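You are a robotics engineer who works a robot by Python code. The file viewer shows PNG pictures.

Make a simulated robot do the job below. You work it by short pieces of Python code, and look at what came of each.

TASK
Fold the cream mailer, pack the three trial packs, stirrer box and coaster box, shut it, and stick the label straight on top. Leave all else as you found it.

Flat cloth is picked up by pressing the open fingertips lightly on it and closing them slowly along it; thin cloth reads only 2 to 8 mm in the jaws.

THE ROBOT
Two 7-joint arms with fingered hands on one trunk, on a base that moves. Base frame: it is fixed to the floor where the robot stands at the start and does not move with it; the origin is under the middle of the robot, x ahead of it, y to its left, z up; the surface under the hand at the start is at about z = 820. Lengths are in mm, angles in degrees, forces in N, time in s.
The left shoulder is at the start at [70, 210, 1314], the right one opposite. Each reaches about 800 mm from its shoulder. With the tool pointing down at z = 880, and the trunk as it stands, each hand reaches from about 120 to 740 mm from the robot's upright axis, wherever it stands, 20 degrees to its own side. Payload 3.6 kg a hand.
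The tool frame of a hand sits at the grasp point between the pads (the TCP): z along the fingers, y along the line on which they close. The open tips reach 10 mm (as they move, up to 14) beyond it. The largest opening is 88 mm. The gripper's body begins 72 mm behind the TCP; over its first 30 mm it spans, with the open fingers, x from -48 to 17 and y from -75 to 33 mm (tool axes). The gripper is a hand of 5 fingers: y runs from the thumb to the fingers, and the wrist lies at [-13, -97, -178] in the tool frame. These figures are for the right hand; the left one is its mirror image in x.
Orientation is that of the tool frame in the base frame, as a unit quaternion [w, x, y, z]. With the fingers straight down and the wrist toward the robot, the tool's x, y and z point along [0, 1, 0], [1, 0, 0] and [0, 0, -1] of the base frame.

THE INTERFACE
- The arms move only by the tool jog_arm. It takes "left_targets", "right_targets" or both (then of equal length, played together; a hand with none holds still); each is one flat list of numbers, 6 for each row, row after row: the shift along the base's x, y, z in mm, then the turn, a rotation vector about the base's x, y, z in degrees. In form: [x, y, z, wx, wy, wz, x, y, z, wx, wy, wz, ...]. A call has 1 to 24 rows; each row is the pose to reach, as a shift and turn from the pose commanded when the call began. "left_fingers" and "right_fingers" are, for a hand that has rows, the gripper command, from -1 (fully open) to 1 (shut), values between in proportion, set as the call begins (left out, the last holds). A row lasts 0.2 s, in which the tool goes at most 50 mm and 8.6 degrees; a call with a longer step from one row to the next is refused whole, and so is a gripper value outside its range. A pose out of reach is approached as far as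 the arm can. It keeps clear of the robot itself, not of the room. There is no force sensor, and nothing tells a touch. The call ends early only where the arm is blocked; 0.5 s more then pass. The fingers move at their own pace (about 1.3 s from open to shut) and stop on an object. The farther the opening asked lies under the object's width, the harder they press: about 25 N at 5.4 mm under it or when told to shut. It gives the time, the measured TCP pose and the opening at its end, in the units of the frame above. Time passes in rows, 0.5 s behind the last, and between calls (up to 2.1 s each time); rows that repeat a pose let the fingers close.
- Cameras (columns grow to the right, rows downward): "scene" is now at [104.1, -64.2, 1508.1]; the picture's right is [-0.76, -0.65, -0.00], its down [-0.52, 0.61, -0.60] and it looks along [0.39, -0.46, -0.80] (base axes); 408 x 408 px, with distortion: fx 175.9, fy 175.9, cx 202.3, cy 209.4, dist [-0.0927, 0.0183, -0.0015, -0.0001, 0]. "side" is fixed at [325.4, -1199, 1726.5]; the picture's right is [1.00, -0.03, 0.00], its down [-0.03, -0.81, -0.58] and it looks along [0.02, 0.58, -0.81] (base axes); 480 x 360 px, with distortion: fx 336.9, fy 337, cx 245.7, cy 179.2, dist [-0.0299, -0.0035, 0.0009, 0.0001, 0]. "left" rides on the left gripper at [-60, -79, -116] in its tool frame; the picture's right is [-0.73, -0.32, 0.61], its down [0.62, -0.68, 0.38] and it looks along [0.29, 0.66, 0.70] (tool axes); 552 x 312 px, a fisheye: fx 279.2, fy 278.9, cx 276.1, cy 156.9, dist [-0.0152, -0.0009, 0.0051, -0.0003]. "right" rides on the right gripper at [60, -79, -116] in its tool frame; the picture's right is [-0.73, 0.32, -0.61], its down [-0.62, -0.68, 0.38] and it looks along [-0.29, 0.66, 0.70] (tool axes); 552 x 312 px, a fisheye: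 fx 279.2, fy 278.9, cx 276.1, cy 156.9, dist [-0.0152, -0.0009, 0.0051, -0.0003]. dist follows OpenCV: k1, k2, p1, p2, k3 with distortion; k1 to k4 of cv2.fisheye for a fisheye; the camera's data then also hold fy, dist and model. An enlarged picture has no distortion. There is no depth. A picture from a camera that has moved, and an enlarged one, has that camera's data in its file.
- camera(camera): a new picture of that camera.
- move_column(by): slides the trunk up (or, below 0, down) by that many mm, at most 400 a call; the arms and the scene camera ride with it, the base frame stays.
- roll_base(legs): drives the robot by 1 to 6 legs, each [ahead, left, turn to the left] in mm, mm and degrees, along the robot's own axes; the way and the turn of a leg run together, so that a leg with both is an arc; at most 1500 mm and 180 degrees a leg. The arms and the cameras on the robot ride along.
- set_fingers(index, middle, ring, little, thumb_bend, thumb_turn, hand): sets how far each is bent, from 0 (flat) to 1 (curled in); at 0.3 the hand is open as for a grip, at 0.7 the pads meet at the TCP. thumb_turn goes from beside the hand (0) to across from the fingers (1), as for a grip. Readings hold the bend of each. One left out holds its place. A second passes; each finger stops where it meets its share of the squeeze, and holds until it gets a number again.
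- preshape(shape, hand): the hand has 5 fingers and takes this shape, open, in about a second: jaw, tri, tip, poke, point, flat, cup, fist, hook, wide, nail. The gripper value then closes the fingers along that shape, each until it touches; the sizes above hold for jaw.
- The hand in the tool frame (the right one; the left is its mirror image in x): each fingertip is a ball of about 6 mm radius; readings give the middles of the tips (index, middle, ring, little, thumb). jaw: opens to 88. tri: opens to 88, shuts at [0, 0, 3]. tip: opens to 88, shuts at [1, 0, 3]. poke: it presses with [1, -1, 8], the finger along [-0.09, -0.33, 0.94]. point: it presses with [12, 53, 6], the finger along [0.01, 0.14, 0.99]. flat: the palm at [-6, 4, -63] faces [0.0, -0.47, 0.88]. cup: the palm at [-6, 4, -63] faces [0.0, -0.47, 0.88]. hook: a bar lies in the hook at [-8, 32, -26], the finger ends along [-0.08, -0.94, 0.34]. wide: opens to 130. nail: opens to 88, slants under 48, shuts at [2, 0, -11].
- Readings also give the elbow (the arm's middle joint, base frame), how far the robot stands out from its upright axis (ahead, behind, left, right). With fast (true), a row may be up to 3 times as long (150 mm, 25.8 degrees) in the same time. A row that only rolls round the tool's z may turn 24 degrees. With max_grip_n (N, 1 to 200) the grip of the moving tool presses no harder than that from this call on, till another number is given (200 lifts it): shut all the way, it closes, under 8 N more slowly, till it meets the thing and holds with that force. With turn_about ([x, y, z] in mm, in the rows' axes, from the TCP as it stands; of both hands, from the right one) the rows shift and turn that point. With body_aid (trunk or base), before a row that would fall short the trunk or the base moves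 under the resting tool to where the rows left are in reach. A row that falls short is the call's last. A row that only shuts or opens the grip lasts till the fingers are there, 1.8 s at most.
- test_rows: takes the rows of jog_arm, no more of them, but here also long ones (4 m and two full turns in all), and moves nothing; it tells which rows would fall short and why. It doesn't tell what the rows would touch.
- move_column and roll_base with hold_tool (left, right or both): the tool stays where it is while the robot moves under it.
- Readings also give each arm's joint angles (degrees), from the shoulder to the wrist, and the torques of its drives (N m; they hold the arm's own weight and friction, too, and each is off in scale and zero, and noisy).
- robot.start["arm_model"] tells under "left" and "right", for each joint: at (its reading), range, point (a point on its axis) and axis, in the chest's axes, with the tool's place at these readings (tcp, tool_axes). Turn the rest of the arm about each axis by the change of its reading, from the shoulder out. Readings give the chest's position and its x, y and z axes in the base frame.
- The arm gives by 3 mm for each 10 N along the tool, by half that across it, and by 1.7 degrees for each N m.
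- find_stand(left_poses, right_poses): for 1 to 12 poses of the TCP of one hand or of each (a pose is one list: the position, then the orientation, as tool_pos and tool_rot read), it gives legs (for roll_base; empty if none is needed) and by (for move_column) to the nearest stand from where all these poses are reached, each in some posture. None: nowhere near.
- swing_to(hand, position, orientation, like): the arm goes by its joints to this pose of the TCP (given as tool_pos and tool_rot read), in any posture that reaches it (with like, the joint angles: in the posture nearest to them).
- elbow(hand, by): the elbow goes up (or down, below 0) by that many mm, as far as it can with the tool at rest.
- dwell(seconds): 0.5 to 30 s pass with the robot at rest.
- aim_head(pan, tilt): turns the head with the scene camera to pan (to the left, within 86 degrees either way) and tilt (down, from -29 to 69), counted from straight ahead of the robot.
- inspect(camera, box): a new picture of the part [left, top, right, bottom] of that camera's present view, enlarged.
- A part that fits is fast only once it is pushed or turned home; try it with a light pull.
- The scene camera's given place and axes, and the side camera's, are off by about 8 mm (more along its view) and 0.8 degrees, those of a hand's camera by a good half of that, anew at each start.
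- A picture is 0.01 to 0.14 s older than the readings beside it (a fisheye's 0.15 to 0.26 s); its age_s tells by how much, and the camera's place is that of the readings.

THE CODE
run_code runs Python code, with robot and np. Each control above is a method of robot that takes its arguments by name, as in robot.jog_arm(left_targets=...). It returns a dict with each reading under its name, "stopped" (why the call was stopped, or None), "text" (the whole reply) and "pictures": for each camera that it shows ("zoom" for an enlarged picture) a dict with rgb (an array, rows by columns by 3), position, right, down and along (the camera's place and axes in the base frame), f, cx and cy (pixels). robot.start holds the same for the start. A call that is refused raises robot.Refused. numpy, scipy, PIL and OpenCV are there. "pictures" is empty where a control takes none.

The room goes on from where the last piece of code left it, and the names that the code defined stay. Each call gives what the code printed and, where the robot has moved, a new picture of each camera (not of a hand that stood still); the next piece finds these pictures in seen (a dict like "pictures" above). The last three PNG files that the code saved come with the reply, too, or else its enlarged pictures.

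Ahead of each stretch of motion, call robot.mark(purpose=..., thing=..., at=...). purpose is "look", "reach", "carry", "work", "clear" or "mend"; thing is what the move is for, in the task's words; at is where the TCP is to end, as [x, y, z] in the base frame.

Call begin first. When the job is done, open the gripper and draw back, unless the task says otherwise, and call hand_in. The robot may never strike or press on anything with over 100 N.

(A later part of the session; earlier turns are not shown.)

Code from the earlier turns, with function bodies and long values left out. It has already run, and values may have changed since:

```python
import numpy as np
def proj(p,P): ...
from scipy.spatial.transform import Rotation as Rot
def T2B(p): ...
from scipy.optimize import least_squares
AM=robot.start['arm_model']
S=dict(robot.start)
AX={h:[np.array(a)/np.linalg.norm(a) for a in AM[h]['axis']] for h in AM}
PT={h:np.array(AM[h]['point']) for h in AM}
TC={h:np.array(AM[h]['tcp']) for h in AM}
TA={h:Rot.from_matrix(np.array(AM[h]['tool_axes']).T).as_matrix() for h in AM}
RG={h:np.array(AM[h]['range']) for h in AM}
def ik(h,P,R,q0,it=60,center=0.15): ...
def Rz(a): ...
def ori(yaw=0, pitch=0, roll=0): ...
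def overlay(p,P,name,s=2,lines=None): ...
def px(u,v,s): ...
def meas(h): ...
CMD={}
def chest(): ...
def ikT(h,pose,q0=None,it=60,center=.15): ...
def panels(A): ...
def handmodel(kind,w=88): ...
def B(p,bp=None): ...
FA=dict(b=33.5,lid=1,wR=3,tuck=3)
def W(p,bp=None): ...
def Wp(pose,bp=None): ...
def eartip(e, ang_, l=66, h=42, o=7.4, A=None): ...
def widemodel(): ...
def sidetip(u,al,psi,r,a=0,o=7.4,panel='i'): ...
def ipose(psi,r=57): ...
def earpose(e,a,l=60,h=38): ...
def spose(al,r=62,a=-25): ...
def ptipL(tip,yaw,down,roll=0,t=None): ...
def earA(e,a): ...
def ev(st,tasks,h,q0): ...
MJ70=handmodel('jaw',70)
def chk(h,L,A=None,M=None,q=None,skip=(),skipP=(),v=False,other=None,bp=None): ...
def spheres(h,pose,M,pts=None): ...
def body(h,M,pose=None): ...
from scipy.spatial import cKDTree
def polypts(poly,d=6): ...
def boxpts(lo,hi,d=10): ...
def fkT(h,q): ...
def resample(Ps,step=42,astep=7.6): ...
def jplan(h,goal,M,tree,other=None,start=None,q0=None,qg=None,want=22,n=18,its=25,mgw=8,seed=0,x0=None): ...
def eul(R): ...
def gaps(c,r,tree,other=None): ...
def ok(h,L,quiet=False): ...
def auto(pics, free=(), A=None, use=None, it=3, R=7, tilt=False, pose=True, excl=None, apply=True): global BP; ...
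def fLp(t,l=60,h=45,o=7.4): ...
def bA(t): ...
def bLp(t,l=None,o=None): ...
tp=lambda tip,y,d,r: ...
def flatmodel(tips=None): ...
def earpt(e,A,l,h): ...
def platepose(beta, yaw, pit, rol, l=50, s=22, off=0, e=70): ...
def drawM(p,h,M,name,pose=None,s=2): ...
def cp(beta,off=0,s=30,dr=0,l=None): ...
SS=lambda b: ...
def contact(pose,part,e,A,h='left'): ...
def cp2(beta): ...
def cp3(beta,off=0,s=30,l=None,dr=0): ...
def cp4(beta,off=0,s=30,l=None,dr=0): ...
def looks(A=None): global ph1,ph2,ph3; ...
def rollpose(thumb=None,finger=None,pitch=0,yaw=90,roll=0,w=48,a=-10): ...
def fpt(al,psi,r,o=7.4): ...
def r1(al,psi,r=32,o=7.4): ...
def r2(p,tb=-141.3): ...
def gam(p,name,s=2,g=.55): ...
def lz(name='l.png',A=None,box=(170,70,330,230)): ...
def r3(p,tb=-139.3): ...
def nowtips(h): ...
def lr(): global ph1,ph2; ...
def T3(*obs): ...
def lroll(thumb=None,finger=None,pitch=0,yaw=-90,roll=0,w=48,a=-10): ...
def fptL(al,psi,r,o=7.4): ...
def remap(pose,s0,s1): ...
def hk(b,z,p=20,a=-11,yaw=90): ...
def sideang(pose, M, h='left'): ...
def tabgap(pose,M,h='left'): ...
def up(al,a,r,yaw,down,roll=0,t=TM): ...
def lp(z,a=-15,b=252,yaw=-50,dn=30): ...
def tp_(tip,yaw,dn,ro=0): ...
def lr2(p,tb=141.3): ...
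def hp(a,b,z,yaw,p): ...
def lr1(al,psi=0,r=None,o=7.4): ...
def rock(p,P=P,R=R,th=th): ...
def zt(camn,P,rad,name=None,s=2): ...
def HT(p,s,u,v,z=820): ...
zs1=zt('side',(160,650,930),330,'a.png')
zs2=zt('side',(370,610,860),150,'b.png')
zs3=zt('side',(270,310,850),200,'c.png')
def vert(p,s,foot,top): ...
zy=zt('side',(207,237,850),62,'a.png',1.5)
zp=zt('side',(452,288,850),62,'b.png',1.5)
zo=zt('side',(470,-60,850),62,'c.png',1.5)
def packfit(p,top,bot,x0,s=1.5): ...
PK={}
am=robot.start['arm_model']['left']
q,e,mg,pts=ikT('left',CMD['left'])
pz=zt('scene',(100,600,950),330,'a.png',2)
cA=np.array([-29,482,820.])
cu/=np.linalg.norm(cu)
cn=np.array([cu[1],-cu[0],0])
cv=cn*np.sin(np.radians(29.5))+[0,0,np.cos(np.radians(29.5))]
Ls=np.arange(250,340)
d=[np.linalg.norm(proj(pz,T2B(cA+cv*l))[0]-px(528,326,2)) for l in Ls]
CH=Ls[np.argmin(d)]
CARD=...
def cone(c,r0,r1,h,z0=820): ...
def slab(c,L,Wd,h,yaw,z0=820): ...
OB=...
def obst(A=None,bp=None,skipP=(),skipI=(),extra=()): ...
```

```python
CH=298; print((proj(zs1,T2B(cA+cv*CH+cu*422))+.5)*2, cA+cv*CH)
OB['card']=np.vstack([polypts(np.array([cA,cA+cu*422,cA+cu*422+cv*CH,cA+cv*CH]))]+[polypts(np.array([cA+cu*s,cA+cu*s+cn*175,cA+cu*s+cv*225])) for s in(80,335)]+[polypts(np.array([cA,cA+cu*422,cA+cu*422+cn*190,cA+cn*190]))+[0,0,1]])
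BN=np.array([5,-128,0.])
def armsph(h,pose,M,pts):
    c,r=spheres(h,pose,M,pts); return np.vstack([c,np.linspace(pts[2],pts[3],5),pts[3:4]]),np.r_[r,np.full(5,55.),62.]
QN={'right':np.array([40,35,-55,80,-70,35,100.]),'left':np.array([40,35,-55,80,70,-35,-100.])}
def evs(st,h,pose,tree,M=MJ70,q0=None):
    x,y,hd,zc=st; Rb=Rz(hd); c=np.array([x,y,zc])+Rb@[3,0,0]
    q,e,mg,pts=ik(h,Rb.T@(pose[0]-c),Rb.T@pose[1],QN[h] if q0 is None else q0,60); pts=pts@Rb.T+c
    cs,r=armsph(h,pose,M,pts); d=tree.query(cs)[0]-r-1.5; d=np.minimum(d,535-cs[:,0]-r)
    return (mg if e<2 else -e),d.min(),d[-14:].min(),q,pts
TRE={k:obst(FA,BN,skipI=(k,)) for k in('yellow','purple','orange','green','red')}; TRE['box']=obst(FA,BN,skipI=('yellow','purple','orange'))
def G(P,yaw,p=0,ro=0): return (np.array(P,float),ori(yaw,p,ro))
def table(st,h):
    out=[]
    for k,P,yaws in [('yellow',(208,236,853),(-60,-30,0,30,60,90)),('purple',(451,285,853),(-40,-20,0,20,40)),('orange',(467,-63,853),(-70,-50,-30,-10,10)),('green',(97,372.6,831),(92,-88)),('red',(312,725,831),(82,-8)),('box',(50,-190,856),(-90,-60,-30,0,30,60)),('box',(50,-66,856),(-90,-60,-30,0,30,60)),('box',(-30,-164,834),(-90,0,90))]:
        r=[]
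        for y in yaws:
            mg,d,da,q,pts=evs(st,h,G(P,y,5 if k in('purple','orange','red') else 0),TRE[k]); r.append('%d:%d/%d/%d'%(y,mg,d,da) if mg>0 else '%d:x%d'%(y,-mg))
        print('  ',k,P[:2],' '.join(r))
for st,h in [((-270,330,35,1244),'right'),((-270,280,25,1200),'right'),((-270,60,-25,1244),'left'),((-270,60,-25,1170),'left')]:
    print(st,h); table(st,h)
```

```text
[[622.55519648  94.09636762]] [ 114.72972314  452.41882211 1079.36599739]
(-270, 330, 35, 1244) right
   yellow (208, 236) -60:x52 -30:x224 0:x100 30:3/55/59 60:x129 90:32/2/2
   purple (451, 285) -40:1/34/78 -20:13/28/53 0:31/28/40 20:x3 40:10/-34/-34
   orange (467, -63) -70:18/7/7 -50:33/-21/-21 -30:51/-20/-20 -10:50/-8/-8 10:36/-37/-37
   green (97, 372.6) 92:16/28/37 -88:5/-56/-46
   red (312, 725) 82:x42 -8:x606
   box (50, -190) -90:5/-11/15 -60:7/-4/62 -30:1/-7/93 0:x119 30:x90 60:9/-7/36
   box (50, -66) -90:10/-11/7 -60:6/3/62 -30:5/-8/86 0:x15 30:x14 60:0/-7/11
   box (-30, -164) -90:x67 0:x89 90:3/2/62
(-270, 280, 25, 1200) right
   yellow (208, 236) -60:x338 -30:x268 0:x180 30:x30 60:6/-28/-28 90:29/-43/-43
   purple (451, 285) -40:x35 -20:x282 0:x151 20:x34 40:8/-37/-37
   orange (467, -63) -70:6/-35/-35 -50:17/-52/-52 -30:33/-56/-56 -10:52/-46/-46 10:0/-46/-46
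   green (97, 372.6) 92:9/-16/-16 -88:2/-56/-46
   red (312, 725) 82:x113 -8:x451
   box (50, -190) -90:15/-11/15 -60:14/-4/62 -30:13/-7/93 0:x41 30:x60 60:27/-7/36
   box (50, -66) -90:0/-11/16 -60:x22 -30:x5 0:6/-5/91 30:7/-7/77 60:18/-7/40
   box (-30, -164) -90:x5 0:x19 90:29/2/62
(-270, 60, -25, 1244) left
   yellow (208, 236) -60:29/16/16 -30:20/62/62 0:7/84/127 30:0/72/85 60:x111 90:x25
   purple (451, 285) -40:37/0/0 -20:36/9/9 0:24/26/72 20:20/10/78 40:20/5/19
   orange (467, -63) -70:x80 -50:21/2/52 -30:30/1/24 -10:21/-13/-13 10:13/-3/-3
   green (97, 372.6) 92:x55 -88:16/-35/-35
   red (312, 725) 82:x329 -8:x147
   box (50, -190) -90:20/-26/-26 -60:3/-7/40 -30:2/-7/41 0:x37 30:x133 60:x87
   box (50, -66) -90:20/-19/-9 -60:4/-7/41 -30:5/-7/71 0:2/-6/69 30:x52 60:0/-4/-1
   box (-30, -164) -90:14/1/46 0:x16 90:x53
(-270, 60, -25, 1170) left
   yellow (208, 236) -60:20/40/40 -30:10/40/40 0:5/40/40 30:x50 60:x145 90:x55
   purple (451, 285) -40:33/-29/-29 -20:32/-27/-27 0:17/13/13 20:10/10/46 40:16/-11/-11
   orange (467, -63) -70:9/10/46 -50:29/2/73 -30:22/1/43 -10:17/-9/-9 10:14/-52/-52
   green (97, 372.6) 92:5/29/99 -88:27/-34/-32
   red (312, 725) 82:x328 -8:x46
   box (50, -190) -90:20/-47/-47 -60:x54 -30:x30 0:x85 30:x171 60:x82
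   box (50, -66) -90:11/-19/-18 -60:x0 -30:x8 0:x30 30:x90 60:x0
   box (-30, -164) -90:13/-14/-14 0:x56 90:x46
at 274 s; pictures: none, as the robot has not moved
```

```python
for h in('left','right'):
    am=robot.start['arm_model'][h]; A_=np.array(am['axis']); P_=np.array(am['point'])
    print(h,np.round(am['at'],1)); print(np.c_[P_.round(1),A_.round(3)])
    dl=lambda p,i:np.linalg.norm(np.cross(p-P_[i],A_[i]))
    print([round(dl(P_[1],i),1) for i in range(3)],[round(dl(P_[3],i),1) for i in(2,3,4)],[round(dl(P_[5],i),1) for i in(4,5,6)])
```

```text
left [  83.5    8.1 -107.5  102.3   42.1  -80.8  105.3]
[[  68.1    145.       0.       0.      -1.       0.002]
 [  68.1    212.9     -0.2      0.112    0.002    0.994]
 [ 158.6    225.9    -10.4     -0.984   -0.141    0.111]
 [ 372.8    228.8    -43.4     -0.149    0.296   -0.944]
 [ 391.     138.1    -74.7      0.111    0.953    0.281]
 [ 369.     -50.6   -130.5     -0.769    0.262   -0.583]
 [ 402.2    -50.8   -174.3     -0.603    0.002    0.798]]
[np.float64(0.1), np.float64(0.0), np.float64(0.0)] [np.float64(29.1), np.float64(0.0), np.float64(29.1)] [np.float64(0.1), np.float64(0.0), np.float64(0.1)]
right [-50.7  43.5  68.3  90.6  88.  -69.9 -45.3]
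[[  68.1   -139.7      0.5      0.      -1.       0.002]
 [  68.1   -207.7      0.7     -0.634    0.002    0.773]
 [  16.5   -271.1    -41.6     -0.561   -0.689   -0.459]
 [ -82.8   -438.7   -136.5     -0.393   -0.266    0.88 ]
 [ -30.4   -521.1   -138.1      0.735   -0.667    0.126]
 [ 115.    -653.1   -113.1     -0.567   -0.705   -0.426]
 [ 148.2   -653.2   -156.9      0.603   -0.002   -0.798]]
[np.float64(0.1), np.float64(0.0), np.float64(0.1)] [np.float64(29.1), np.float64(0.0), np.float64(29.1)] [np.float64(0.0), np.float64(0.0), np.float64(0.1)]
at 274 s; pictures: none, as the robot has not moved
```

```python
def Rax(a,t): return Rot.from_rotvec(np.outer(t,a)).as_matrix()
def rang(a,u,v):
    u=u-np.outer(u@a,a); v=v-np.outer(v@a,a); return np.arctan2(np.cross(u,v)@a,(u*v).sum(1))
def dec3(Rs,a1,a2,a3,sg):
    t=Rs@a3; k=(a1@a2)*(a2@a3); A=a1@a3-k; Bc=a1@np.cross(a2,a3); d2=np.arctan2(Bc,A)+sg*np.arccos(np.clip((t@a1-k)/np.hypot(A,Bc),-1,1))
    R2=Rax(a2,d2); d1=rang(a1,R2@a3,t); R3=np.transpose(Rax(a1,d1)@R2,(0,2,1))@Rs
    d3=rang(a3,np.tile(a2,(len(Rs),1)),R3@a2); return np.degrees(np.c_[d1,d2,d3])
Q4={}
for h in('left','right'):
    g=np.linspace(8,150,400); w=Rax(AX[h][3],np.radians(g-AM[h]['at'][3]))@(PT[h][5]-PT[h][3])+PT[h][3]-PT[h][1]; d=np.linalg.norm(w,axis=1); i=d.argmax(); Q4[h]=(d[i:][::-1],g[i:][::-1]); print(h,d.max(),g[i],np.interp(144,g,d))
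def ikall(h,P,R,n=72):
    # chest frame; returns q (m,7), margin, elbow, wrist
    ax=AX[h]; pt=PT[h]; at=np.array(AM[h]['at']); Rt=R@TA[h].T; Wr=P+Rt@(pt[5]-TC[h]); v=Wr-pt[1]; D=np.linalg.norm(v)
    if not Q4[h][0][0]<D<Q4[h][0][-1]: return None
    q4=np.interp(D,*Q4[h]); R4=Rax(ax[3],[np.radians(q4-at[3])])[0]; w=R4@(pt[5]-pt[3])+pt[3]-pt[1]; u=v/D; w/=np.linalg.norm(w)
    c=np.cross(w,u); R0=Rot.from_rotvec(c/np.linalg.norm(c)*np.arctan2(np.linalg.norm(c),w@u)).as_matrix()
    Rs=Rax(u,np.linspace(0,2*np.pi,n,endpoint=False))@R0; Rw=np.transpose(Rs@R4,(0,2,1))@Rt; E=Rs@(pt[3]-pt[1])+pt[1]
    Q=[];Es=[]
    for s1 in(1,-1):
        a=dec3(Rs,*ax[:3],s1)
        for s2 in(1,-1): Q.append(np.c_[a,np.full(n,q4-at[3]),dec3(Rw,*ax[4:],s2)]+at); Es.append(E)
    Q=np.vstack(Q); E=np.vstack(Es); lo,hi=RG[h].T; mid=(lo+hi)/2; Q=(Q-mid+180)%360-180+mid; mg=np.minimum(Q-lo,hi-Q).min(1); k=mg>0
    return (Q[k],mg[k],E[k],Wr,D) if k.any() else None
def post(st,h,pose,tree,M=MJ70):
    x,y,hd,zc=st; Rb=Rz(hd); c=np.array([x,y,zc])+Rb@[3,0,0]; o=ikall(h,Rb.T@(pose[0]-c),Rb.T@pose[1])
    if o is None: return None
    Q,mg,E,Wr,D=o; E=E@Rb.T+c; Wr=Rb@Wr+c; Sh=Rb@PT[h][1]+c
    t=np.linspace(0,1,7)[:,None,None]; C=np.concatenate([E*(1-t)+Wr*t,E*(1-t[1:5])+Sh*t[1:5]]); r=np.r_[62,np.full(6,48.),np.full(4,55.)][:,None]
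    d=tree.query(C.reshape(-1,3))[0].reshape(C.shape[:2])-r-1.5
    qq=np.maximum(np.maximum(np.array([-106,-269,760])-C,C-np.array([530,1000,820])),0); d=np.minimum(d,np.linalg.norm(qq,axis=2)-r)
    Cl=(C[:7]-c)@Rb; body_=np.hypot(np.maximum(np.abs(Cl[...,0]-0)-20,0),np.maximum(np.abs(Cl[...,1])-40,0))-110-r[:7]
    return Q,mg,E,d.min(0),body_.min(0),D
def bestp(st,h,pose,tree,M=MJ70):
    o=post(st,h,pose,tree,M)
    if o is None: return None
    Q,mg,E,d,bd,D=o; sc=np.minimum(np.minimum(mg*2,d),bd+30); i=sc.argmax(); cs,r=spheres(h,pose,M); dh=min((tree.query(cs)[0]-r-1.5).min(),(535-cs[:,0]-r).min())
    return mg[i],d[i],dh,Q[i],E[i],D
def table(st,h):
    for k,P,yaws in [('yellow',(208,236,853),(-60,-30,0,30,60,90)),('purple',(451,285,853),(-40,-20,0,20,40)),('orange',(467,-63,853),(-70,-50,-30,-10,10)),('green',(97,372.6,831),(92,-88)),('red',(312,725,831),(82,-8)),('box',(45,-190,856),(-90,-60,-30,0,30,60)),('box',(45,-66,856),(-90,-60,-30,0,30,60)),('box',(-30,-164,834),(-90,0,90))]:
        r=[]
        for y in yaws:
            o=bestp(st,h,G(P,y,5 if k in('purple','orange','red') else 0),TRE[k]); r.append('%d:%d/%d/%d'%(y,*o[:3]) if o else '%d:x'%y)
        print('  ',k,P[:2],' '.join(r))
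c,Rc=chest(); o=ikall('left',Rc.T@(meas('left')[0]-c),Rc.T@meas('left')[1]); print(o[0][np.abs(o[0]-S['left_joint angles']).sum(1).argmin()].round(),S['left_joint angles'])
for st,h in [((-270,330,35,1244),'right'),((-270,380,45,1244),'right'),((-270,60,-25,1244),'left'),((-300,100,-25,1244),'left')]:
    print(st,h); table(st,h)
```

```text
left 600.8436562158589 11.203007518796992 240.54544432862878
right 600.791314465492 11.203007518796992 240.57256714109513
[ 100.    8. -147.   98.   38.    3.   54.] [99.1, 9.6, -145.0, 98.6, 13.3, 2.2, 76.7]
(-270, 330, 35, 1244) right
   yellow (208, 236) -60:x -30:1/79/91 0:11/18/99 30:14/31/55 60:22/41/46 90:19/49/70
   purple (451, 285) -40:15/124/34 -20:23/117/28 0:35/71/28 20:29/70/19 40:30/64/17
   orange (467, -63) -70:39/104/16 -50:45/109/23 -30:41/102/14 -10:31/94/11 10:24/65/7
   green (97, 372.6) 92:17/41/28 -88:2/-46/-56
   red (312, 725) 82:x -8:x
   box (45, -190) -90:10/20/-15 -60:18/41/-5 -30:21/51/-6 0:14/86/-8 30:6/84/-7 60:9/41/-7
   box (45, -66) -90:10/21/-16 -60:11/67/8 -30:16/54/-6 0:20/61/-8 30:20/46/-7 60:20/39/-7
   box (-30, -164) -90:26/44/1 0:14/69/-2 90:6/62/2
(-270, 380, 45, 1244) right
   yellow (208, 236) -60:4/9/79 -30:8/133/91 0:10/104/99 30:15/66/55 60:24/56/46 90:33/88/70
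   purple (451, 285) -40:21/54/34 -20:26/127/28 0:41/91/28 20:59/79/19 40:51/77/17
   orange (467, -63) -70:29/85/16 -50:41/112/23 -30:37/98/14 -10:30/63/11 10:x
   green (97, 372.6) 92:12/32/28 -88:0/-46/-56
   red (312, 725) 82:28/55/26 -8:10/-23/3
   box (45, -190) -90:10/20/-15 -60:20/67/-5 -30:19/86/-6 0:11/89/-8 30:1/60/-7 60:x
   box (45, -66) -90:9/21/-16 -60:15/27/8 -30:8/86/-6 0:13/88/-8 30:7/85/-7 60:1/45/-7
   box (-30, -164) -90:13/69/1 0:11/69/-2 90:x
(-270, 60, -25, 1244) left
   yellow (208, 236) -60:19/39/79 -30:20/73/91 0:15/58/84 30:2/81/72 60:x 90:0/69/58
   purple (451, 285) -40:29/61/17 -20:31/61/19 0:28/68/26 20:35/61/10 40:24/98/5
   orange (467, -63) -70:x -50:21/84/2 -30:37/78/1 -10:37/78/7 10:22/51/11
   green (97, 372.6) 92:6/19/29 -88:3/-25/-34
   red (312, 725) 82:x -8:x
   box (45, -190) -90:0/-4/-14 -60:5/18/-7 -30:5/19/-7 0:1/27/-8 30:x 60:x
   box (45, -66) -90:2/-4/-14 -60:11/22/-7 -30:4/16/-7 0:4/23/-8 30:4/21/-6 60:5/13/-5
   box (-30, -164) -90:15/38/1 0:x 90:x
(-300, 100, -25, 1244) left
   yellow (208, 236) -60:15/27/79 -30:22/46/91 0:19/41/84 30:4/85/72 60:0/55/45 90:1/69/58
   purple (451, 285) -40:28/53/17 -20:28/116/19 0:26/63/26 20:35/59/10 40:25/94/5
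   orange (467, -63) -70:x -50:x -30:x -10:x 10:x
   green (97, 372.6) 92:3/47/29 -88:0/-25/-34
   red (312, 725) 82:x -8:x
   box (45, -190) -90:1/-4/-14 -60:10/27/-7 -30:9/22/-7 0:2/32/-8 30:x 60:x
   box (45, -66) -90:1/-4/-14 -60:14/30/-7 -30:9/42/-7 0:6/45/-8 30:5/41/-6 60:3/30/-5
   box (-30, -164) -90:19/44/1 0:x 90:x
at 274 s; pictures: none, as the robot has not moved
```

```python
from scipy.optimize import minimize, differential_evolution
def sph(M): m=np.vstack(list(M.values())); return m[:,:3],m[:,3]
HM={'p':sph(handmodel('jaw',55)),'g':sph(handmodel('jaw',46)),'r':sph(handmodel('jaw',66))}
def dbox(c,lo,hi): q=np.maximum(lo-c,c-hi); return np.linalg.norm(np.maximum(q,0),axis=1)+np.minimum(q.max(1),0)
WALL=[(np.array(a,float),np.array(b,float)) for a,b in[((-94,-135,0),(-86,135,78)),((85,-192,0),(95,192,320)),((-90,124.5,0),(90,134,80)),((-90,-134,0),(90,-124.5,80))]]
DIM={'g':(19.3,57,15),'r':(28.5,29,15)}  # half sizes along tool y, tool x
def ditem(c,it):
    k,x,y,yaw=it
    if k=='p': rr=np.hypot(c[:,0]-x,c[:,1]-y)-(28.5-8.5*np.clip(c[:,2],0,56)/56); z=c[:,2]-56; return np.hypot(np.maximum(rr,0),np.maximum(z,0))+np.minimum(np.maximum(rr,z),0)
    l=(c-[x,y,0])@Rz(yaw); d=DIM[k]; return dbox(l,np.array([-d[0],-d[1],0]),np.array(d))
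def outline(it):
    k,x,y,yaw=it
    if k=='p': t=np.radians(np.arange(0,360,20)); return np.c_[x+28.5*np.cos(t),y+28.5*np.sin(t),0*t+1]
    d=DIM[k]; u=np.linspace(-1,1,7); P=np.vstack([np.c_[u*d[0],0*u+s*d[1]] for s in(-1,1)]+[np.c_[0*u+s*d[0],u*d[1]] for s in(-1,1)]); return np.c_[P,np.ones(len(P))]@Rz(yaw).T+[x,y,0]
def score(items,v=False):
    out=[]
    for i,it in enumerate(items):
        k,x,y,yaw=it; R=ori(yaw,0,0); P=np.array([x,y,36. if k=='p' else 11.])+R@[2 if k=='p' else 6,0,0]; c=HM[k][0]@R.T+P; r=HM[k][1]
        dw=min((dbox(c,*w)-r).min() for w in WALL); di=min([(ditem(c,j)-r).min() for j in items[:i]]+[99]); o=outline(it)
        dm=min(124.5-12-np.abs(o[:,1]).max(),o[:,0].min()+85-12,85-o[:,0].max()); do=min([ditem(o,j).min() for j in items[:i]]+[99])
        out.append((dw,di,dm,do+2))
    if v: print(np.round(out))
    o=np.array(out).ravel(); return -np.log(np.exp(-o/1.5).sum())*1.5
for order,gy,ry in [('pppgr',0,0),('pppgr',0,-90),('pppgr',-90,-90),('pppgr',-90,0),('grppp',0,0),('grppp',0,-90),('grppp',-90,-90)]:
    def mk(x):
        j=10; it=[]
        for i,k in enumerate(order):
            if k=='p': it.append((k,x[2*i],x[2*i+1],x[j])); j+=1
            else: it.append((k,x[2*i],x[2*i+1],gy if k=='g' else ry))
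        return it
    rng=np.random.default_rng(1); res=[]
    X=np.c_[rng.uniform(-1,1,(500,10))*([45,80]*5),rng.uniform(-75,-20,(500,3))]; sc=np.array([score(mk(x)) for x in X])
    for x in X[np.argsort(-sc)[:3]]:
        so=minimize(lambda x:-score(mk(x)),x,method='L-BFGS-B',bounds=[(-60,60),(-100,100)]*5+[(-75,-15)]*3,options=dict(maxiter=25,eps=.3)); res.append((so.fun,so.x))
    f,x=min(res,key=lambda r:r[0]); print(order,gy,ry,round(-f,1),[(k,round(a),round(b),round(y)) for k,a,b,y in mk(x)])
```

```text
pppgr 0 0 1.0 [('p', 33, 56, -60), ('p', -33, 68, -60), ('p', -34, 2, -43), ('g', 21, -45, 0), ('r', 18, -62, 0)]
pppgr 0 -90 1.2 [('p', -37, -63, -25), ('p', 23, -44, -40), ('p', -33, 21, -73), ('g', 24, 49, 0), ('r', -32, 21, -90)]
pppgr -90 -90 -5.6 [('p', -13, 61, -55), ('p', 17, -8, -30), ('p', 40, 63, -43), ('g', -11, -8, -90), ('r', -31, -69, -90)]
pppgr -90 0 -5.3 [('p', -14, 60, -55), ('p', 18, -18, -30), ('p', 39, 63, -43), ('g', -11, -18, -90), ('r', -31, -64, 0)]
grppp 0 0 -0.0 [('g', -25, 34, 0), ('r', 5, -66, 0), ('p', 34, 29, -60), ('p', -24, 45, -72), ('p', -15, -35, -43)]
grppp 0 -90 -0.0 [('g', 24, 39, 0), ('r', -33, 50, -90), ('p', -23, -51, -23), ('p', 14, 58, -35), ('p', 18, -13, -41)]
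grppp -90 -90 -0.3 [('g', -13, -61, -90), ('r', -23, -57, -90), ('p', -34, 73, -35), ('p', 20, 36, -69), ('p', -10, -50, -36)]
at 274 s; pictures: none, as the robot has not moved
```

```python
def d2(o,it):
    k,x,y,yaw=it
    if k=='p': return np.hypot(o[:,0]-x,o[:,1]-y)-28.5
    l=((o-[x,y,0])@Rz(yaw))[:,:2]; d=np.array(DIM[k][:2]); return dbox(l,-d,d)
def score(items,v=False,off=0):
    out=[]
    for i,it in enumerate(items):
        k,x,y,yaw=it; R=ori(yaw,0,0); P=np.array([x,y,38. if k=='p' else 11.])+R@[{'p':2,'r':6,'g':6+off}[k],0,0]; c=HM[k][0]@R.T+P; r=HM[k][1]
        dw=min((dbox(c,*w)-r).min() for w in WALL); di=min([(ditem(c,j)-r).min() for j in items[:i]]+[99]); o=np.vstack([outline(it),[x,y,1]])
        dm=min(124.5-10-np.abs(o[:,1]).max(),o[:,0].min()+85-10,85-o[:,0].max()); do=min([d2(o,j).min() for j in items[:i]]+[99])
        out.append((dw,di,dm,do+2))
    if v: print(np.round(out))
    o=np.array(out).ravel(); return -np.log(np.exp(-o/1.5).sum())*1.5
import time; t0=time.time(); LAY={}
for order,gy,ry in [('pppgr',0,0),('pppgr',0,-90),('pppgr',-90,-90),('pppgr',-90,0),('grppp',0,0),('grppp',0,-90),('grppp',-90,0)]:
    def mk(x):
        j=10; it=[]
        for i,k in enumerate(order):
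            if k=='p': it.append((k,x[2*i],x[2*i+1],x[j])); j+=1
            else: it.append((k,x[2*i],x[2*i+1],gy if k=='g' else ry))
        return it
    rng=np.random.default_rng(1); res=[]
    X=np.c_[rng.uniform(-1,1,(700,10))*([45,80]*5),rng.uniform(-75,-20,(700,3)),np.zeros(700)]; sc=np.array([score(mk(x)) for x in X])
    for x in X[np.argsort(-sc)[:4]]:
        so=minimize(lambda x:-score(mk(x),off=x[13]),x,method='L-BFGS-B',bounds=[(-60,60),(-100,100)]*5+[(-75,-15)]*3+[(-18,18)],options=dict(maxiter=30,eps=.3)); res.append((so.fun,so.x))
    f,x=min(res,key=lambda r:r[0]); LAY[order,gy,ry]=x; print(order,gy,ry,round(-f,1),[(k,round(a),round(b),round(y)) for k,a,b,y in mk(x)],round(x[13]),round(time.time()-t0))
```

```text
pppgr 0 0 -5.7 [('p', -45, 8, -73), ('p', 35, 52, -41), ('p', -18, 58, -48), ('g', 35, 23, 0), ('r', 31, -61, 0)] -2 65
pppgr 0 -90 -10.2 [('p', -24, 65, -47), ('p', 36, -79, -39), ('p', -44, -28, -40), ('g', 39, 46, 0), ('r', -12, 54, -90)] 0 89
pppgr -90 -90 -5.5 [('p', -13, 63, -65), ('p', 16, -8, -57), ('p', 42, 63, -53), ('g', -12, -8, -90), ('r', -31, -71, -90)] 0 123
pppgr -90 0 -1.1 [('p', -40, 56, -27), ('p', -44, -65, -75), ('p', 20, 63, -70), ('g', -12, 6, -90), ('r', 27, -46, 0)] -2 152
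grppp 0 0 -12.3 [('g', 19, 44, 0), ('r', -38, 56, 0), ('p', -42, 9, -32), ('p', -8, -59, -61), ('p', 6, -62, -62)] 0 168
grppp 0 -90 -12.1 [('g', 19, 44, 0), ('r', -38, 56, -90), ('p', -42, 9, -32), ('p', -8, -59, -61), ('p', 6, -62, -62)] 0 192
grppp -90 0 5.3 [('g', -5, 11, -90), ('r', -25, 75, 0), ('p', 26, -45, -37), ('p', 38, 64, -61), ('p', -38, -52, -42)] -16 221
at 274 s; pictures: none, as the robot has not moved
```

```python
def refine(items,off=0):
    ks=[i[0] for i in items]
    mk=lambda x:[(k,x[3*i],x[3*i+1],x[3*i+2]) for i,k in enumerate(ks)]
    x0=np.r_[np.array([i[1:] for i in items],float).ravel(),off]; bd=[]
    for k,a,b,y in items: bd+=[(a-20,a+20),(b-20,b+20),(max(-80,y-25),y+25) if k=='p' else (y-(6 if k=='g' else 10),y+(6 if k=='g' else 10))]
    so=minimize(lambda x:-score(mk(x),off=x[-1]),x0,method='L-BFGS-B',bounds=bd+[(-18,18)],options=dict(maxiter=40,eps=.2))
    print(round(-so.fun,1),[(k,round(a),round(b),round(y)) for k,a,b,y in mk(so.x)],round(so.x[-1])); score(mk(so.x),True,so.x[-1]); return mk(so.x),so.x[-1]
refine([('p',40,68,-60),('p',40,4,-60),('p',40,-60,-60),('g',-40,42,0),('r',-32,-62,-90)])
refine([('p',40,68,-60),('p',40,4,-60),('p',40,-60,-60),('g',-40,-42,0),('r',-32,62,-90)])
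refine([('p',38,72,-55),('p',-35,72,-40),('p',38,8,-60),('r',-35,0,-90),('g',-10,-68,-90)],-10)
refine([('p',38,72,-55),('p',-35,72,-40),('p',38,8,-60),('g',-10,-68,-90),('r',-35,-8,-90)],-10)
refine([('g',24,42,0),('r',18,-62,0),('p',-42,68,-50),('p',-42,4,-50),('p',-42,-60,-50)])
refine([('g',-38,42,0),('r',-28,-62,0),('p',36,68,-55),('p',36,4,-55),('p',38,-60,-55)])
```

```text
2.6 [('p', 40, 74, -60), ('p', 39, 8, -60), ('p', 34, -54, -56), ('g', -35, 51, 0), ('r', -32, -63, -90)] -2
[[  6.  99.  13. 101.]
 [  7.   7.  18.  12.]
 [  7.   8.  22.   7.]
 [  5.   5.   7.  29.]
 [  6.   6.  14.  11.]]
0.5 [('p', 40, 72, -60), ('p', 39, 6, -59), ('p', 40, -57, -57), ('g', -36, -42, -3), ('r', -32, 62, -90)] 0
[[  6.  99.  15. 101.]
 [  6.   6.  17.  11.]
 [  4.   5.  17.   9.]
 [  5.   5.  14.  27.]
 [ 10.   1.  14.  16.]]
-0.2 [('p', 37, 73, -56), ('p', -37, 78, -40), ('p', 37, 7, -60), ('r', -33, -5, -91), ('g', -10, -69, -90)] -10
[[  6.  99.  14. 101.]
 [  8.  10.   9.  20.]
 [  8.   6.  19.  11.]
 [ 11.   6.  12.  15.]
 [  5.   0.   8.  18.]]
0.3 [('p', 38, 72, -55), ('p', -35, 73, -40), ('p', 38, 8, -60), ('g', -10, -71, -89), ('r', -35, -6, -91)] -10
[[  5.  99.  14. 101.]
 [ 13.  11.  11.  18.]
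 [  8.   5.  19.  10.]
 [  2.  34.   8.  33.]
 [  9.   1.  11.  17.]]
4.4 [('g', 24, 42, 0), ('r', 21, -62, 0), ('p', -37, 70, -50), ('p', -37, 6, -50), ('p', -40, -54, -49)] 0
[[ 11.  99.  15. 101.]
 [  8.  34.  23.  20.]
 [ 13.  19.  10.  15.]
 [ 16.  11.  10.   9.]
 [  6.  11.   7.   6.]]
4.2 [('g', -30, 42, -1), ('r', -27, -62, 0), ('p', 36, 72, -56), ('p', 34, 7, -54), ('p', 35, -55, -51)] 0
[[ 11.  99.  15. 101.]
 [  6.  37.  20.  20.]
 [  8.  29.  14.  19.]
 [  9.  10.  22.  10.]
 [  6.   8.  22.   6.]]
at 274 s; pictures: none, as the robot has not moved
```

```python
PL={'yellow':(40,74,-60),'purple':(39,8,-60),'orange':(35,-55,-57),'green':(-36,48,0),'red':(-32,-63,90)}
def place(k,bp,dz=0):
    a,b,y=PL[k]; R=ori(y,0,0); flat=k in('green','red'); return Wp((np.array([a,b,823+(11 if flat else 36)+dz])+R@[6 if flat else 2,0,0],R),bp)
def evalS(st,bn,trees,v=False):
    T=[('yellow',[G((208,236,856),y) for y in(20,50,80)]),('purple',[G((451,285,856),y) for y in(-10,15)]),('orange',[G((467,-63,856),y) for y in(-50,-35)]),('green',[G((97,372.6,831),92)]),('red',[G((312,725,831),82,5)])]
    T+=[('box',[place(k,bn,dz)]) for k in('yellow','purple','orange','green') for dz in(0,90)]
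    out=[]
    for k,ps in T:
        r=[]
        for p in ps:
            o=post(st,'right',p,trees[k])
            if o is None: r.append((-50,0,0,0)); continue
            Q,mg,E,d,bd,D=o; sc=np.minimum(np.minimum(np.minimum(mg*2,d),bd+30),(600-D)*2.5); i=sc.argmax(); r.append((sc[i],mg[i],d[i],D))
        out.append(max(r))
    if v: print(np.round(out).T)
    return np.array(out)[:,0]
res=[]
for bn in [np.array([5,-125,0.]),np.array([45,-125,0.]),np.array([45,-90,0.])]:
    trees={k:obst(FA,bn,skipI=(k,)) for k in('yellow','purple','orange','green','red')}; trees['box']=obst(FA,bn,skipI=('yellow','purple','orange'))
    for a in(-260,-290):
      for b in(300,340,380):
        for hd in(25,35,45):
          for z in(1200,1244,1290):
            s=evalS((a,b,hd,z),bn,trees); res.append((np.delete(s,4).min(),s[4],np.delete(s,4).mean(),tuple(bn[:2]),(a,b,hd,z)))
res.sort(key=lambda r:-r[0]-.1*r[2])
for r in res[:10]: print(np.round(r[:3]),r[3:])
res.sort(key=lambda r:-min(r[0],r[1])-.1*r[2]); print()
for r in res[:8]: print(np.round(r[:3]),r[3:])
```

```text
[ 16. -50.  43.] ((np.float64(45.0), np.float64(-125.0)), (-260, 380, 35, 1290))
[ 16. -50.  41.] ((np.float64(5.0), np.float64(-125.0)), (-260, 380, 35, 1290))
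[16. 56. 39.] ((np.float64(45.0), np.float64(-125.0)), (-260, 380, 45, 1244))
[15. 34. 41.] ((np.float64(45.0), np.float64(-125.0)), (-260, 380, 35, 1244))
[14. 56. 42.] ((np.float64(45.0), np.float64(-125.0)), (-260, 380, 45, 1290))
[14.  7. 40.] ((np.float64(45.0), np.float64(-125.0)), (-290, 380, 35, 1200))
[14.  5. 38.] ((np.float64(45.0), np.float64(-125.0)), (-290, 340, 45, 1244))
[ 14. -50.  37.] ((np.float64(45.0), np.float64(-90.0)), (-260, 380, 35, 1290))
[13. 56. 37.] ((np.float64(45.0), np.float64(-125.0)), (-290, 380, 45, 1200))
[ 12. -50.  40.] ((np.float64(45.0), np.float64(-125.0)), (-260, 340, 35, 1290))

[16. 56. 39.] ((np.float64(45.0), np.float64(-125.0)), (-260, 380, 45, 1244))
[15. 34. 41.] ((np.float64(45.0), np.float64(-125.0)), (-260, 380, 35, 1244))
[14. 56. 42.] ((np.float64(45.0), np.float64(-125.0)), (-260, 380, 45, 1290))
[13. 56. 37.] ((np.float64(45.0), np.float64(-125.0)), (-290, 380, 45, 1200))
[11. 56. 33.] ((np.float64(5.0), np.float64(-125.0)), (-290, 380, 45, 1200))
[10. 56. 39.] ((np.float64(5.0), np.float64(-125.0)), (-260, 380, 45, 1290))
[ 9. 34. 38.] ((np.float64(5.0), np.float64(-125.0)), (-260, 380, 35, 1244))
[ 9. 56. 30.] ((np.float64(45.0), np.float64(-90.0)), (-290, 380, 45, 1200))
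at 274 s; pictures: none, as the robot has not moved
```

```python
bn=np.array([45,-125,0.]); trees={k:obst(FA,bn,skipI=(k,)) for k in('yellow','purple','orange','green','red')}; trees['box']=obst(FA,bn,skipI=('yellow','purple','orange'))
for st in[(-260,380,45,1244),(-260,380,35,1290),(-260,420,35,1244),(-260,420,45,1244),(-280,420,40,1244)]:
    print(st); evalS(st,bn,trees,True)
st=(-260,400,40,1244)
for k,p in [('green',G((97,372.6,831),92)),('green',G((97,372.6,900),92)),('box',place('yellow',bn)),('box',place('yellow',bn,90)),('box',place('green',bn)),('box',place('green',bn,90)),('yellow',G((208,236,856),80)),('yellow',G((208,236,856),20)),('purple',G((451,285,856),15)),('orange',G((467,-63,856),-45)),('red',G((312,725,831),82,5))]:
    o=post(st,'right',p,trees[k])
    if o is None: print(k,'none'); continue
    Q,mg,E,d,bd,D=o; print(k,p[0].round(),round(D))
    sc=np.minimum(np.minimum(mg*2,d),bd+30); used=[]
    for i in np.argsort(-sc):
        if sc[i]>0 and all(np.abs(Q[i]-Q[j]).max()>45 for j in used): used.append(i); print('    ',Q[i].round(),round(mg[i]),E[i].round(),round(d[i]),round(bd[i]))
```

```text
451. 470. 432.]]
(-280, 420, 40, 1244)
[[ 44.  90. -50.  32.  56.  55.  37.  51.  58.  43.  63.  30.  17.]
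 [ 27.  51.   0.  16.  30.  28.  18.  30.  29.  22.  33.  15.   8.]
 [ 44.  90.   0.  75.  56.  55.  72.  51.  60.  75.  63.  70. 157.]
 [400. 503.   0. 314. 561. 368. 326. 420. 383. 474. 442. 454. 415.]]
green [ 97. 373. 831.] 300
     [ -49.   66.    1.  131. -125.   31.  159.] 13 [  50.   23. 1142.] 40 189
     [-49.  66.   1. 131.  55. -31. -21.] 13 [  50.   23. 1142.] 40 189
     [ -6.  87. -54. 131.  21. -16.  26.] 13 [ 135.   61. 1206.] 40 189
     [-38.  18.  19. 131.  56. -75. -56.] 6 [-125.  106. 1001.] 99 108
     [ -38.   18.   19.  131. -124.   75.  124.] 6 [-125.  106. 1001.] 99 108
     [  -6.   87.  -54.  131. -159.   16. -154.] 5 [ 135.   61. 1206.] 40 189
     [  83.   86. -145.  131.    6.  -15.   43.] 2 [ 149.   74. 1217.] 56 189
green [ 97. 373. 900.] 249
     [-56. 141. -22. 142. 117.  41. -42.] 2 [ 216.  265. 1351.] 127 189
     [-33. 111. -27. 142. 155.  16. -94.] 2 [ 173.  112. 1313.] 127 189
     [-52. 132. -21. 142. -59. -33. 130.] 2 [ 210.  218. 1348.] 127 189
     [   1.  100.  -55.  142. -155.   16. -149.] 2 [ 137.   62. 1276.] 96 189
     [ 28.  98. -80. 142.  37. -18.  16.] 2 [ 123.   49. 1262.] 79 189
     [  83.  101. -131.  142.   52.  -25.   -2.] 2 [  94.   28. 1231.] 53 189
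     [-26. 107. -32. 142.  -9. -14.  68.] 2 [ 162.   94. 1302.] 127 189
     [ -41.   29.   24.  142. -117.   76.  138.] 2 [ -85.   67. 1029.] 85 156
     [-52.  51.  21. 142.  64. -54. -30.] 2 [ -16.   15. 1110.] 86 185
     [164.  77. 139. 142.   9. -14.  48.] 2 [ 150.   77. 1289.] 115 189
     [  98.  104. -143.  142. -124.   29.  171.] 1 [  79.   20. 1214.] 47 189
box [ 87. -50. 859.] 347
     [ -33.  107.  -82.  121.  -17.  -53. -144.] 23 [ 151.   80. 1297.] 45 272
     [ 147.   73.   98.  121.  -17.  -53. -144.] 23 [ 151.   80. 1297.] 45 272
     [-51.  -4.  69. 121.  19. -66.  49.] 15 [-246.  131. 1044.] 66 56
     [  95.   63.  133.  121.  -20.  -60. -119.] 14 [ 204.  149. 1236.] 35 272
     [  53.  125. -139.  121.   -3.  -45.  163.] 8 [ -14.   -5. 1325.] 66 260
     [ 52.  31. 138. 121. -14. -74. -73.] 7 [ 182.  273. 1071.] 29 239
     [  19.  111. -121.  121.  -12.  -48. -166.] 6 [  85.   34. 1324.] 59 272
     [ 89.  60. 136. 121. 160.  61.  66.] 4 [ 210.  164. 1221.] 32 272
     [ -59.   -0.   63.  121. -161.   63. -122.] 3 [-253.  103. 1076.] 66 84
     [ -9.  -8. 101. 121.   9. -78.   4.] 3 [-122.  261.  942.] 61 -16
     [-59. 110. -64. 121. 161.  56.  46.] 3 [ 177.  107. 1276.] 44 272
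     [147.  73.  98. 121. 163.  53.  36.] 1 [ 151.   80. 1297.] 45 272
box [ 87. -50. 949.] 301
     [-41. 123. -88. 131. 149.  53.  53.] 13 [ 176.  139. 1353.] 67 272
     [ -25.  124.  -97.  131.  -28.  -49. -137.] 13 [ 146.  116. 1379.] 71 272
     [139.  57.  92. 131. 149.  53.  53.] 13 [ 176.  139. 1353.] 67 272
     [ 108.   54.  108.  131.  -33.  -63. -108.] 13 [ 216.  184. 1287.] 63 272
     [ 155.   56.   83.  131.  -28.  -49. -137.] 13 [ 146.  116. 1379.] 71 272
     [ 89.  48. 117. 131. 147.  71.  84.] 10 [ 227.  216. 1228.] 62 269
     [  34.  138. -122.  131.    1.  -37.  162.] 9 [ -31.   32. 1414.] 76 220
     [-61.   0.  77. 131.  31. -77.  53.] 4 [-256.   92. 1092.] 76 94
     [ -61.    0.   77.  131. -149.   77. -127.] 4 [-256.   92. 1092.] 76 94
     [   5.  128. -112.  131.  162.   41.   19.] 2 [  74.   73. 1412.] 76 254
box [  9. -71. 834.] 438
     [-52.  -9.  85.  98. -99.  63. 124.] 14 [-266.  145. 1051.] 70 42
     [-52.  -9.  85.  98.  81. -63. -56.] 14 [-266.  145. 1051.] 70 42
     [  98.   95.  127.   98.  -67.  -80. -163.] 1 [  87.   24. 1221.] 48 299
     [ 98.  95. 127.  98. 113.  80.  17.] 1 [  87.   24. 1221.] 48 299
box [  9. -71. 924.] 397
     [-58.  -9.  92. 108. -95.  70. 134.] 8 [-283.  133. 1081.] 157 56
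     [-58.  -9.  92. 108.  85. -70. -46.] 8 [-283.  133. 1081.] 157 56
yellow [208. 236. 856.] 377
     [-33. 114. -46. 113.  67.  29.   0.] 31 [ 171.  114. 1324.] 44 300
     [ 24. 105. -86. 113.  10.  15.  46.] 31 [ 108.   41. 1293.] 31 300
     [154.  68. 129. 113.  60.  25.   5.] 16 [ 160.   98. 1320.] 44 301
     [   9.  106.  -75.  113. -153.  -16. -149.] 11 [ 122.   54. 1302.] 35 301
     [  67.  108. -119.  113.  -41.   18.   91.] 28 [  67.   12. 1259.] 21 295
     [  67.  108. -119.  113.  139.  -18.  -89.] 25 [  67.   12. 1259.] 21 295
     [103.  35. 139. 113.  99.  71.  -7.] 8 [ 234.  296. 1279.] 44 287
     [ -41.   30.   43.  113. -101.   75.  117.] 6 [ -78.   58. 1038.] 6 173
     [-41.  30.  43. 113.  79. -75. -63.] 6 [ -78.   58. 1038.] 6 173
     [ 164.   71.  123.  113. -128.  -22. -169.] 3 [ 147.   82. 1316.] 41 301
     [ 136.  147. -138.  113.   82.  -71.  -63.] 0 [ -73.   45. 1054.] 2 187
     [ 136.  147. -138.  113.  -98.   71.  117.] 0 [ -73.   45. 1054.] 2 187
yellow [208. 236. 856.] 302
     [-53. 121. -35. 131. 147.  56. -18.] 13 [ 201.  162. 1314.] 77 231
     [-47. 117. -37. 131. -32. -53. 157.] 13 [ 191.  141. 1314.] 74 231
     [  71.  109. -130.  131.   -8.  -38.  101.] 13 [  58.    7. 1253.] 53 231
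     [ 26. 104. -93. 131. -19. -41. 123.] 13 [ 108.   40. 1284.] 59 231
     [-46.  17.  38. 131.  33. -59.   6.] 13 [-150.   83. 1027.] 76 120
     [147.  69. 134. 131. -29. -48. 147.] 13 [ 167.  103. 1309.] 69 231
     [147.  69. 134. 131. 151.  49. -33.] 13 [ 167.  103. 1309.] 69 231
     [ -54.   28.   34.  131. -149.   52. -160.] 12 [-125.   38. 1071.] 68 171
     [ -31.    0.   47.  131. -147.   72.  165.] 7 [-164.  179.  971.] 77 26
     [  7. 104. -77. 131. 158.  42. -51.] 6 [ 124.   54. 1292.] 61 231
     [ 97.  25. 145. 131. 149.  78.  20.] 2 [ 230.  349. 1255.] 77 231
     [  97.   25.  145.  131.  -31.  -78. -160.] 2 [ 230.  349. 1255.] 77 231
purple [451. 285. 856.] 483
     [ 62.  80. -98.  84.  48. -27.  62.] 49 [ 172.  103. 1204.] 73 308
     [  62.   80.  -98.   84. -132.   27. -118.] 32 [ 172.  103. 1204.] 73 308
     [ 79.   5. 119.  84. -38. -55. -92.] 26 [ 188.  437. 1175.] 58 236
     [ 82.   7. 122.  84. 140.  53.  85.] 24 [ 194.  432. 1188.] 73 241
     [  15.   77.  -41.   84. -132.   35. -131.] 32 [ 152.   90. 1165.] 42 299
     [ 15.  77. -41.  84.  48. -35.  49.] 46 [ 152.   90. 1165.] 42 299
     [  2.  39.  19.  84.  32. -62.   8.] 19 [  84.  156. 1013.] 43 205
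     [ 35.   3.  66.  84.  -6. -74. -45.] 7 [  98.  373. 1003.] 26 143
     [  -1.   45.   13.   84. -144.   58. -166.] 6 [  91.  133. 1033.] 21 225
     [  12.   21.   36.   84. -162.   71.  167.] 2 [ 74. 241. 977.] 72 152
orange [467. -63. 856.] 585
     [ 44.  44.  99.  38. -49. -44.  -5.] 36 [ 184.  194. 1100.] 81 271
     [  49.   81. -106.   38.   97.  -25.   59.] 36 [ 161.   92. 1189.] 55 305
     [  49.   81. -106.   38.  -83.   25. -121.] 36 [ 161.   92. 1189.] 55 305
     [ 13.  79. -52.  38.  79. -32.  59.] 36 [ 146.   82. 1173.] 38 301
     [  13.   79.  -52.   38. -101.   32. -121.] 36 [ 146.   82. 1173.] 38 301
     [  -5.   68.    4.   38. -131.   44. -131.] 33 [ 126.   81. 1130.] 27 286
     [ -5.  68.   4.  38.  49. -44.  49.] 36 [ 126.   81. 1130.] 27 286
     [ 17.  49.  57.  38.  -3. -53.  20.] 28 [ 138.  142. 1072.] 19 258
     [ 69.  53. 138.  38. -98. -25. -15.] 9 [ 208.  185. 1165.] 110 297
     [ 65.  51. 132.  38.  92.  28. 165.] 7 [ 206.  191. 1154.] 107 293
     [  27.   45.   73.   38.  159.   51. -170.] 2 [ 155.  167. 1074.] 43 259
red [312. 725. 831.] 558
     [  73.   25. -111.   55.  115.  -18.  -28.] 36 [ 205.  384. 1150.] 56 249
     [  77.   23. -121.   55.  -48.   14.  143.] 26 [ 206.  395. 1166.] 56 250
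     [ 51.  23. -61.  55.  72. -39. -25.] 42 [ 172.  364. 1074.] 42 218
     [  49.   22.  -56.   55. -111.   41.  153.] 19 [ 166.  365. 1066.] 39 212
     [  84.   17. -142.   55.   11.   11.  101.] 5 [ 200.  422. 1194.] 56 246
     [ 84. -19. 140.  55. 119.  46.  68.] 4 [ 101.  536. 1191.] 9 180
     [  84.  -19.  140.   55.  -61.  -46. -112.] 4 [ 101.  536. 1191.] 9 180
     [  86.   15. -146.   55. -154.  -12.  -90.] 1 [ 197.  430. 1199.] 56 244
at 274 s; pictures: none, as the robot has not moved
```

```python
PL={'green':(23,42,0),'red':(19,-62,0),'yellow':(-39,68,-58),'purple':(-39,4,-58),'orange':(-40,-59,-58)}
def place(k,bp,dz=0):
    a,b,y=PL[k]; R=ori(y,0,0); flat=k in('green','red'); return Wp((np.array([a,b,823+(11 if flat else 36)+dz])+R@[6 if flat else -2,0,0],R),bp)
def nat(st,h,p,tree,v=False):
    o=post(st,h,p,tree)
    if o is None: return -50,None
    Q,mg,E,d,bd,D=o; fam=np.minimum.reduce([Q[:,2]+125,15-Q[:,2],100-Q[:,1],120-Q[:,0],(st[3]+10-E[:,2])/3])
    sc=np.minimum.reduce([mg*2,d,bd+20,fam*2+20,np.full(len(d),(600-D)*2.5)]); i=sc.argmax()
    if v: print('   ',h,p[0].round(),eul(p[1]),'sc',round(sc[i]),Q[i].round(),'mg',round(mg[i]),'E',E[i].round(),'d',round(d[i]),'D',round(D))
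    return sc[i],Q[i]
def stsearch(T,grid,n=4):
    res=[]
    for st in grid:
        s=[max(nat(st,h,p,tr)[0] for p in ps) for h,ps,tr in T]; res.append((min(s)+.1*np.mean(s),st,np.round(s)))
    res.sort(key=lambda r:-r[0])
    for r in res[:n]: print(' ',r[1],r[2])
    return res[0][1]
import itertools as it_
for bn in [np.array([20,-125,0.]),np.array([70,-125,0.])]:
    print('box',bn); tr=lambda *k:obst(FA,bn,skipI=k)
    t1=tr('green'); TG=[('right',[G((97,372.6,z),92)],t1) for z in(831,900)]+[('right',[place('green',bn,z)],t1) for z in(0,100)]
    stsearch(TG,it_.product((-480,-440,-400,-360),(100,160,220,280),(-10,0,10,20),(1244,)))
    t2=tr('green','red','yellow','purple','orange')
    TA_=[('right',[place('red',bn,z)],t2) for z in(0,100)]+[('left',[G((208,236,856),y) for y in(-60,-40,-20)],t2),('left',[G((451,285,856),y) for y in(-30,-10)],t2),('left',[G((467,-63,856),y,p) for y in(-45,-30) for p in(0,8)],t2)]+[('left',[place(k,bn,z)],t2) for k in('yellow','orange') for z in(0,90)]
    stsearch(TA_,it_.product((-310,-280,-250),(40,100,160,220),(-55,-45,-35,-25),(1200,1244,1290)))
t3=obst(FA,bn,skipI=('red','green'))
stsearch([('right',[G((312,725,z),82,3)],t3) for z in(831,900)],it_.product((-340,-300,-260),(340,380,420,460),(25,35,45),(1244,)))
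```

```text
box [  20. -125.    0.]
  (-480, 280, 10, 1244) [68. 70. 65. 51.]
  (-440, 280, 0, 1244) [49. 60. 65. 62.]
  (-400, 280, 0, 1244) [63. 70. 65. 46.]
  (-360, 280, -10, 1244) [43. 49. 65. 43.]
  (-250, 220, -45, 1290) [64. 74. 37. 70. 31. 11. 12. 26. 30.]
  (-280, 160, -35, 1244) [64. 45. 28. 54. 18. 12. 11. 25. 23.]
  (-280, 220, -45, 1244) [64. 71. 25. 60. 24. 14.  9. 27. 26.]
  (-310, 160, -45, 1244) [64. 63. 26. 57. 37. 10.  9. 18. 22.]
box [  70. -125.    0.]
  (-480, 280, 10, 1244) [68. 70. 65. 64.]
  (-400, 280, 0, 1244) [63. 70. 65. 62.]
  (-440, 280, 10, 1244) [77. 74. 65. 59.]
  (-440, 220, 10, 1244) [62. 72. 65. 58.]
  (-310, 220, -55, 1244) [58. 68. 21. 54. 39. 22. 18. 38. 28.]
  (-280, 160, -35, 1244) [64. 60. 28. 54. 18. 24. 18. 37. 29.]
  (-250, 220, -45, 1290) [64. 76. 37. 70. 31. 21. 17. 40. 35.]
  (-280, 220, -45, 1244) [64. 69. 25. 60. 24. 23. 17. 40. 31.]
  (-260, 380, 45, 1244) [60. 89.]
  (-260, 460, 45, 1244) [60. 88.]
  (-260, 420, 45, 1244) [60. 87.]
  (-260, 460, 35, 1244) [60. 85.]
at 274 s; pictures: none, as the robot has not moved
```

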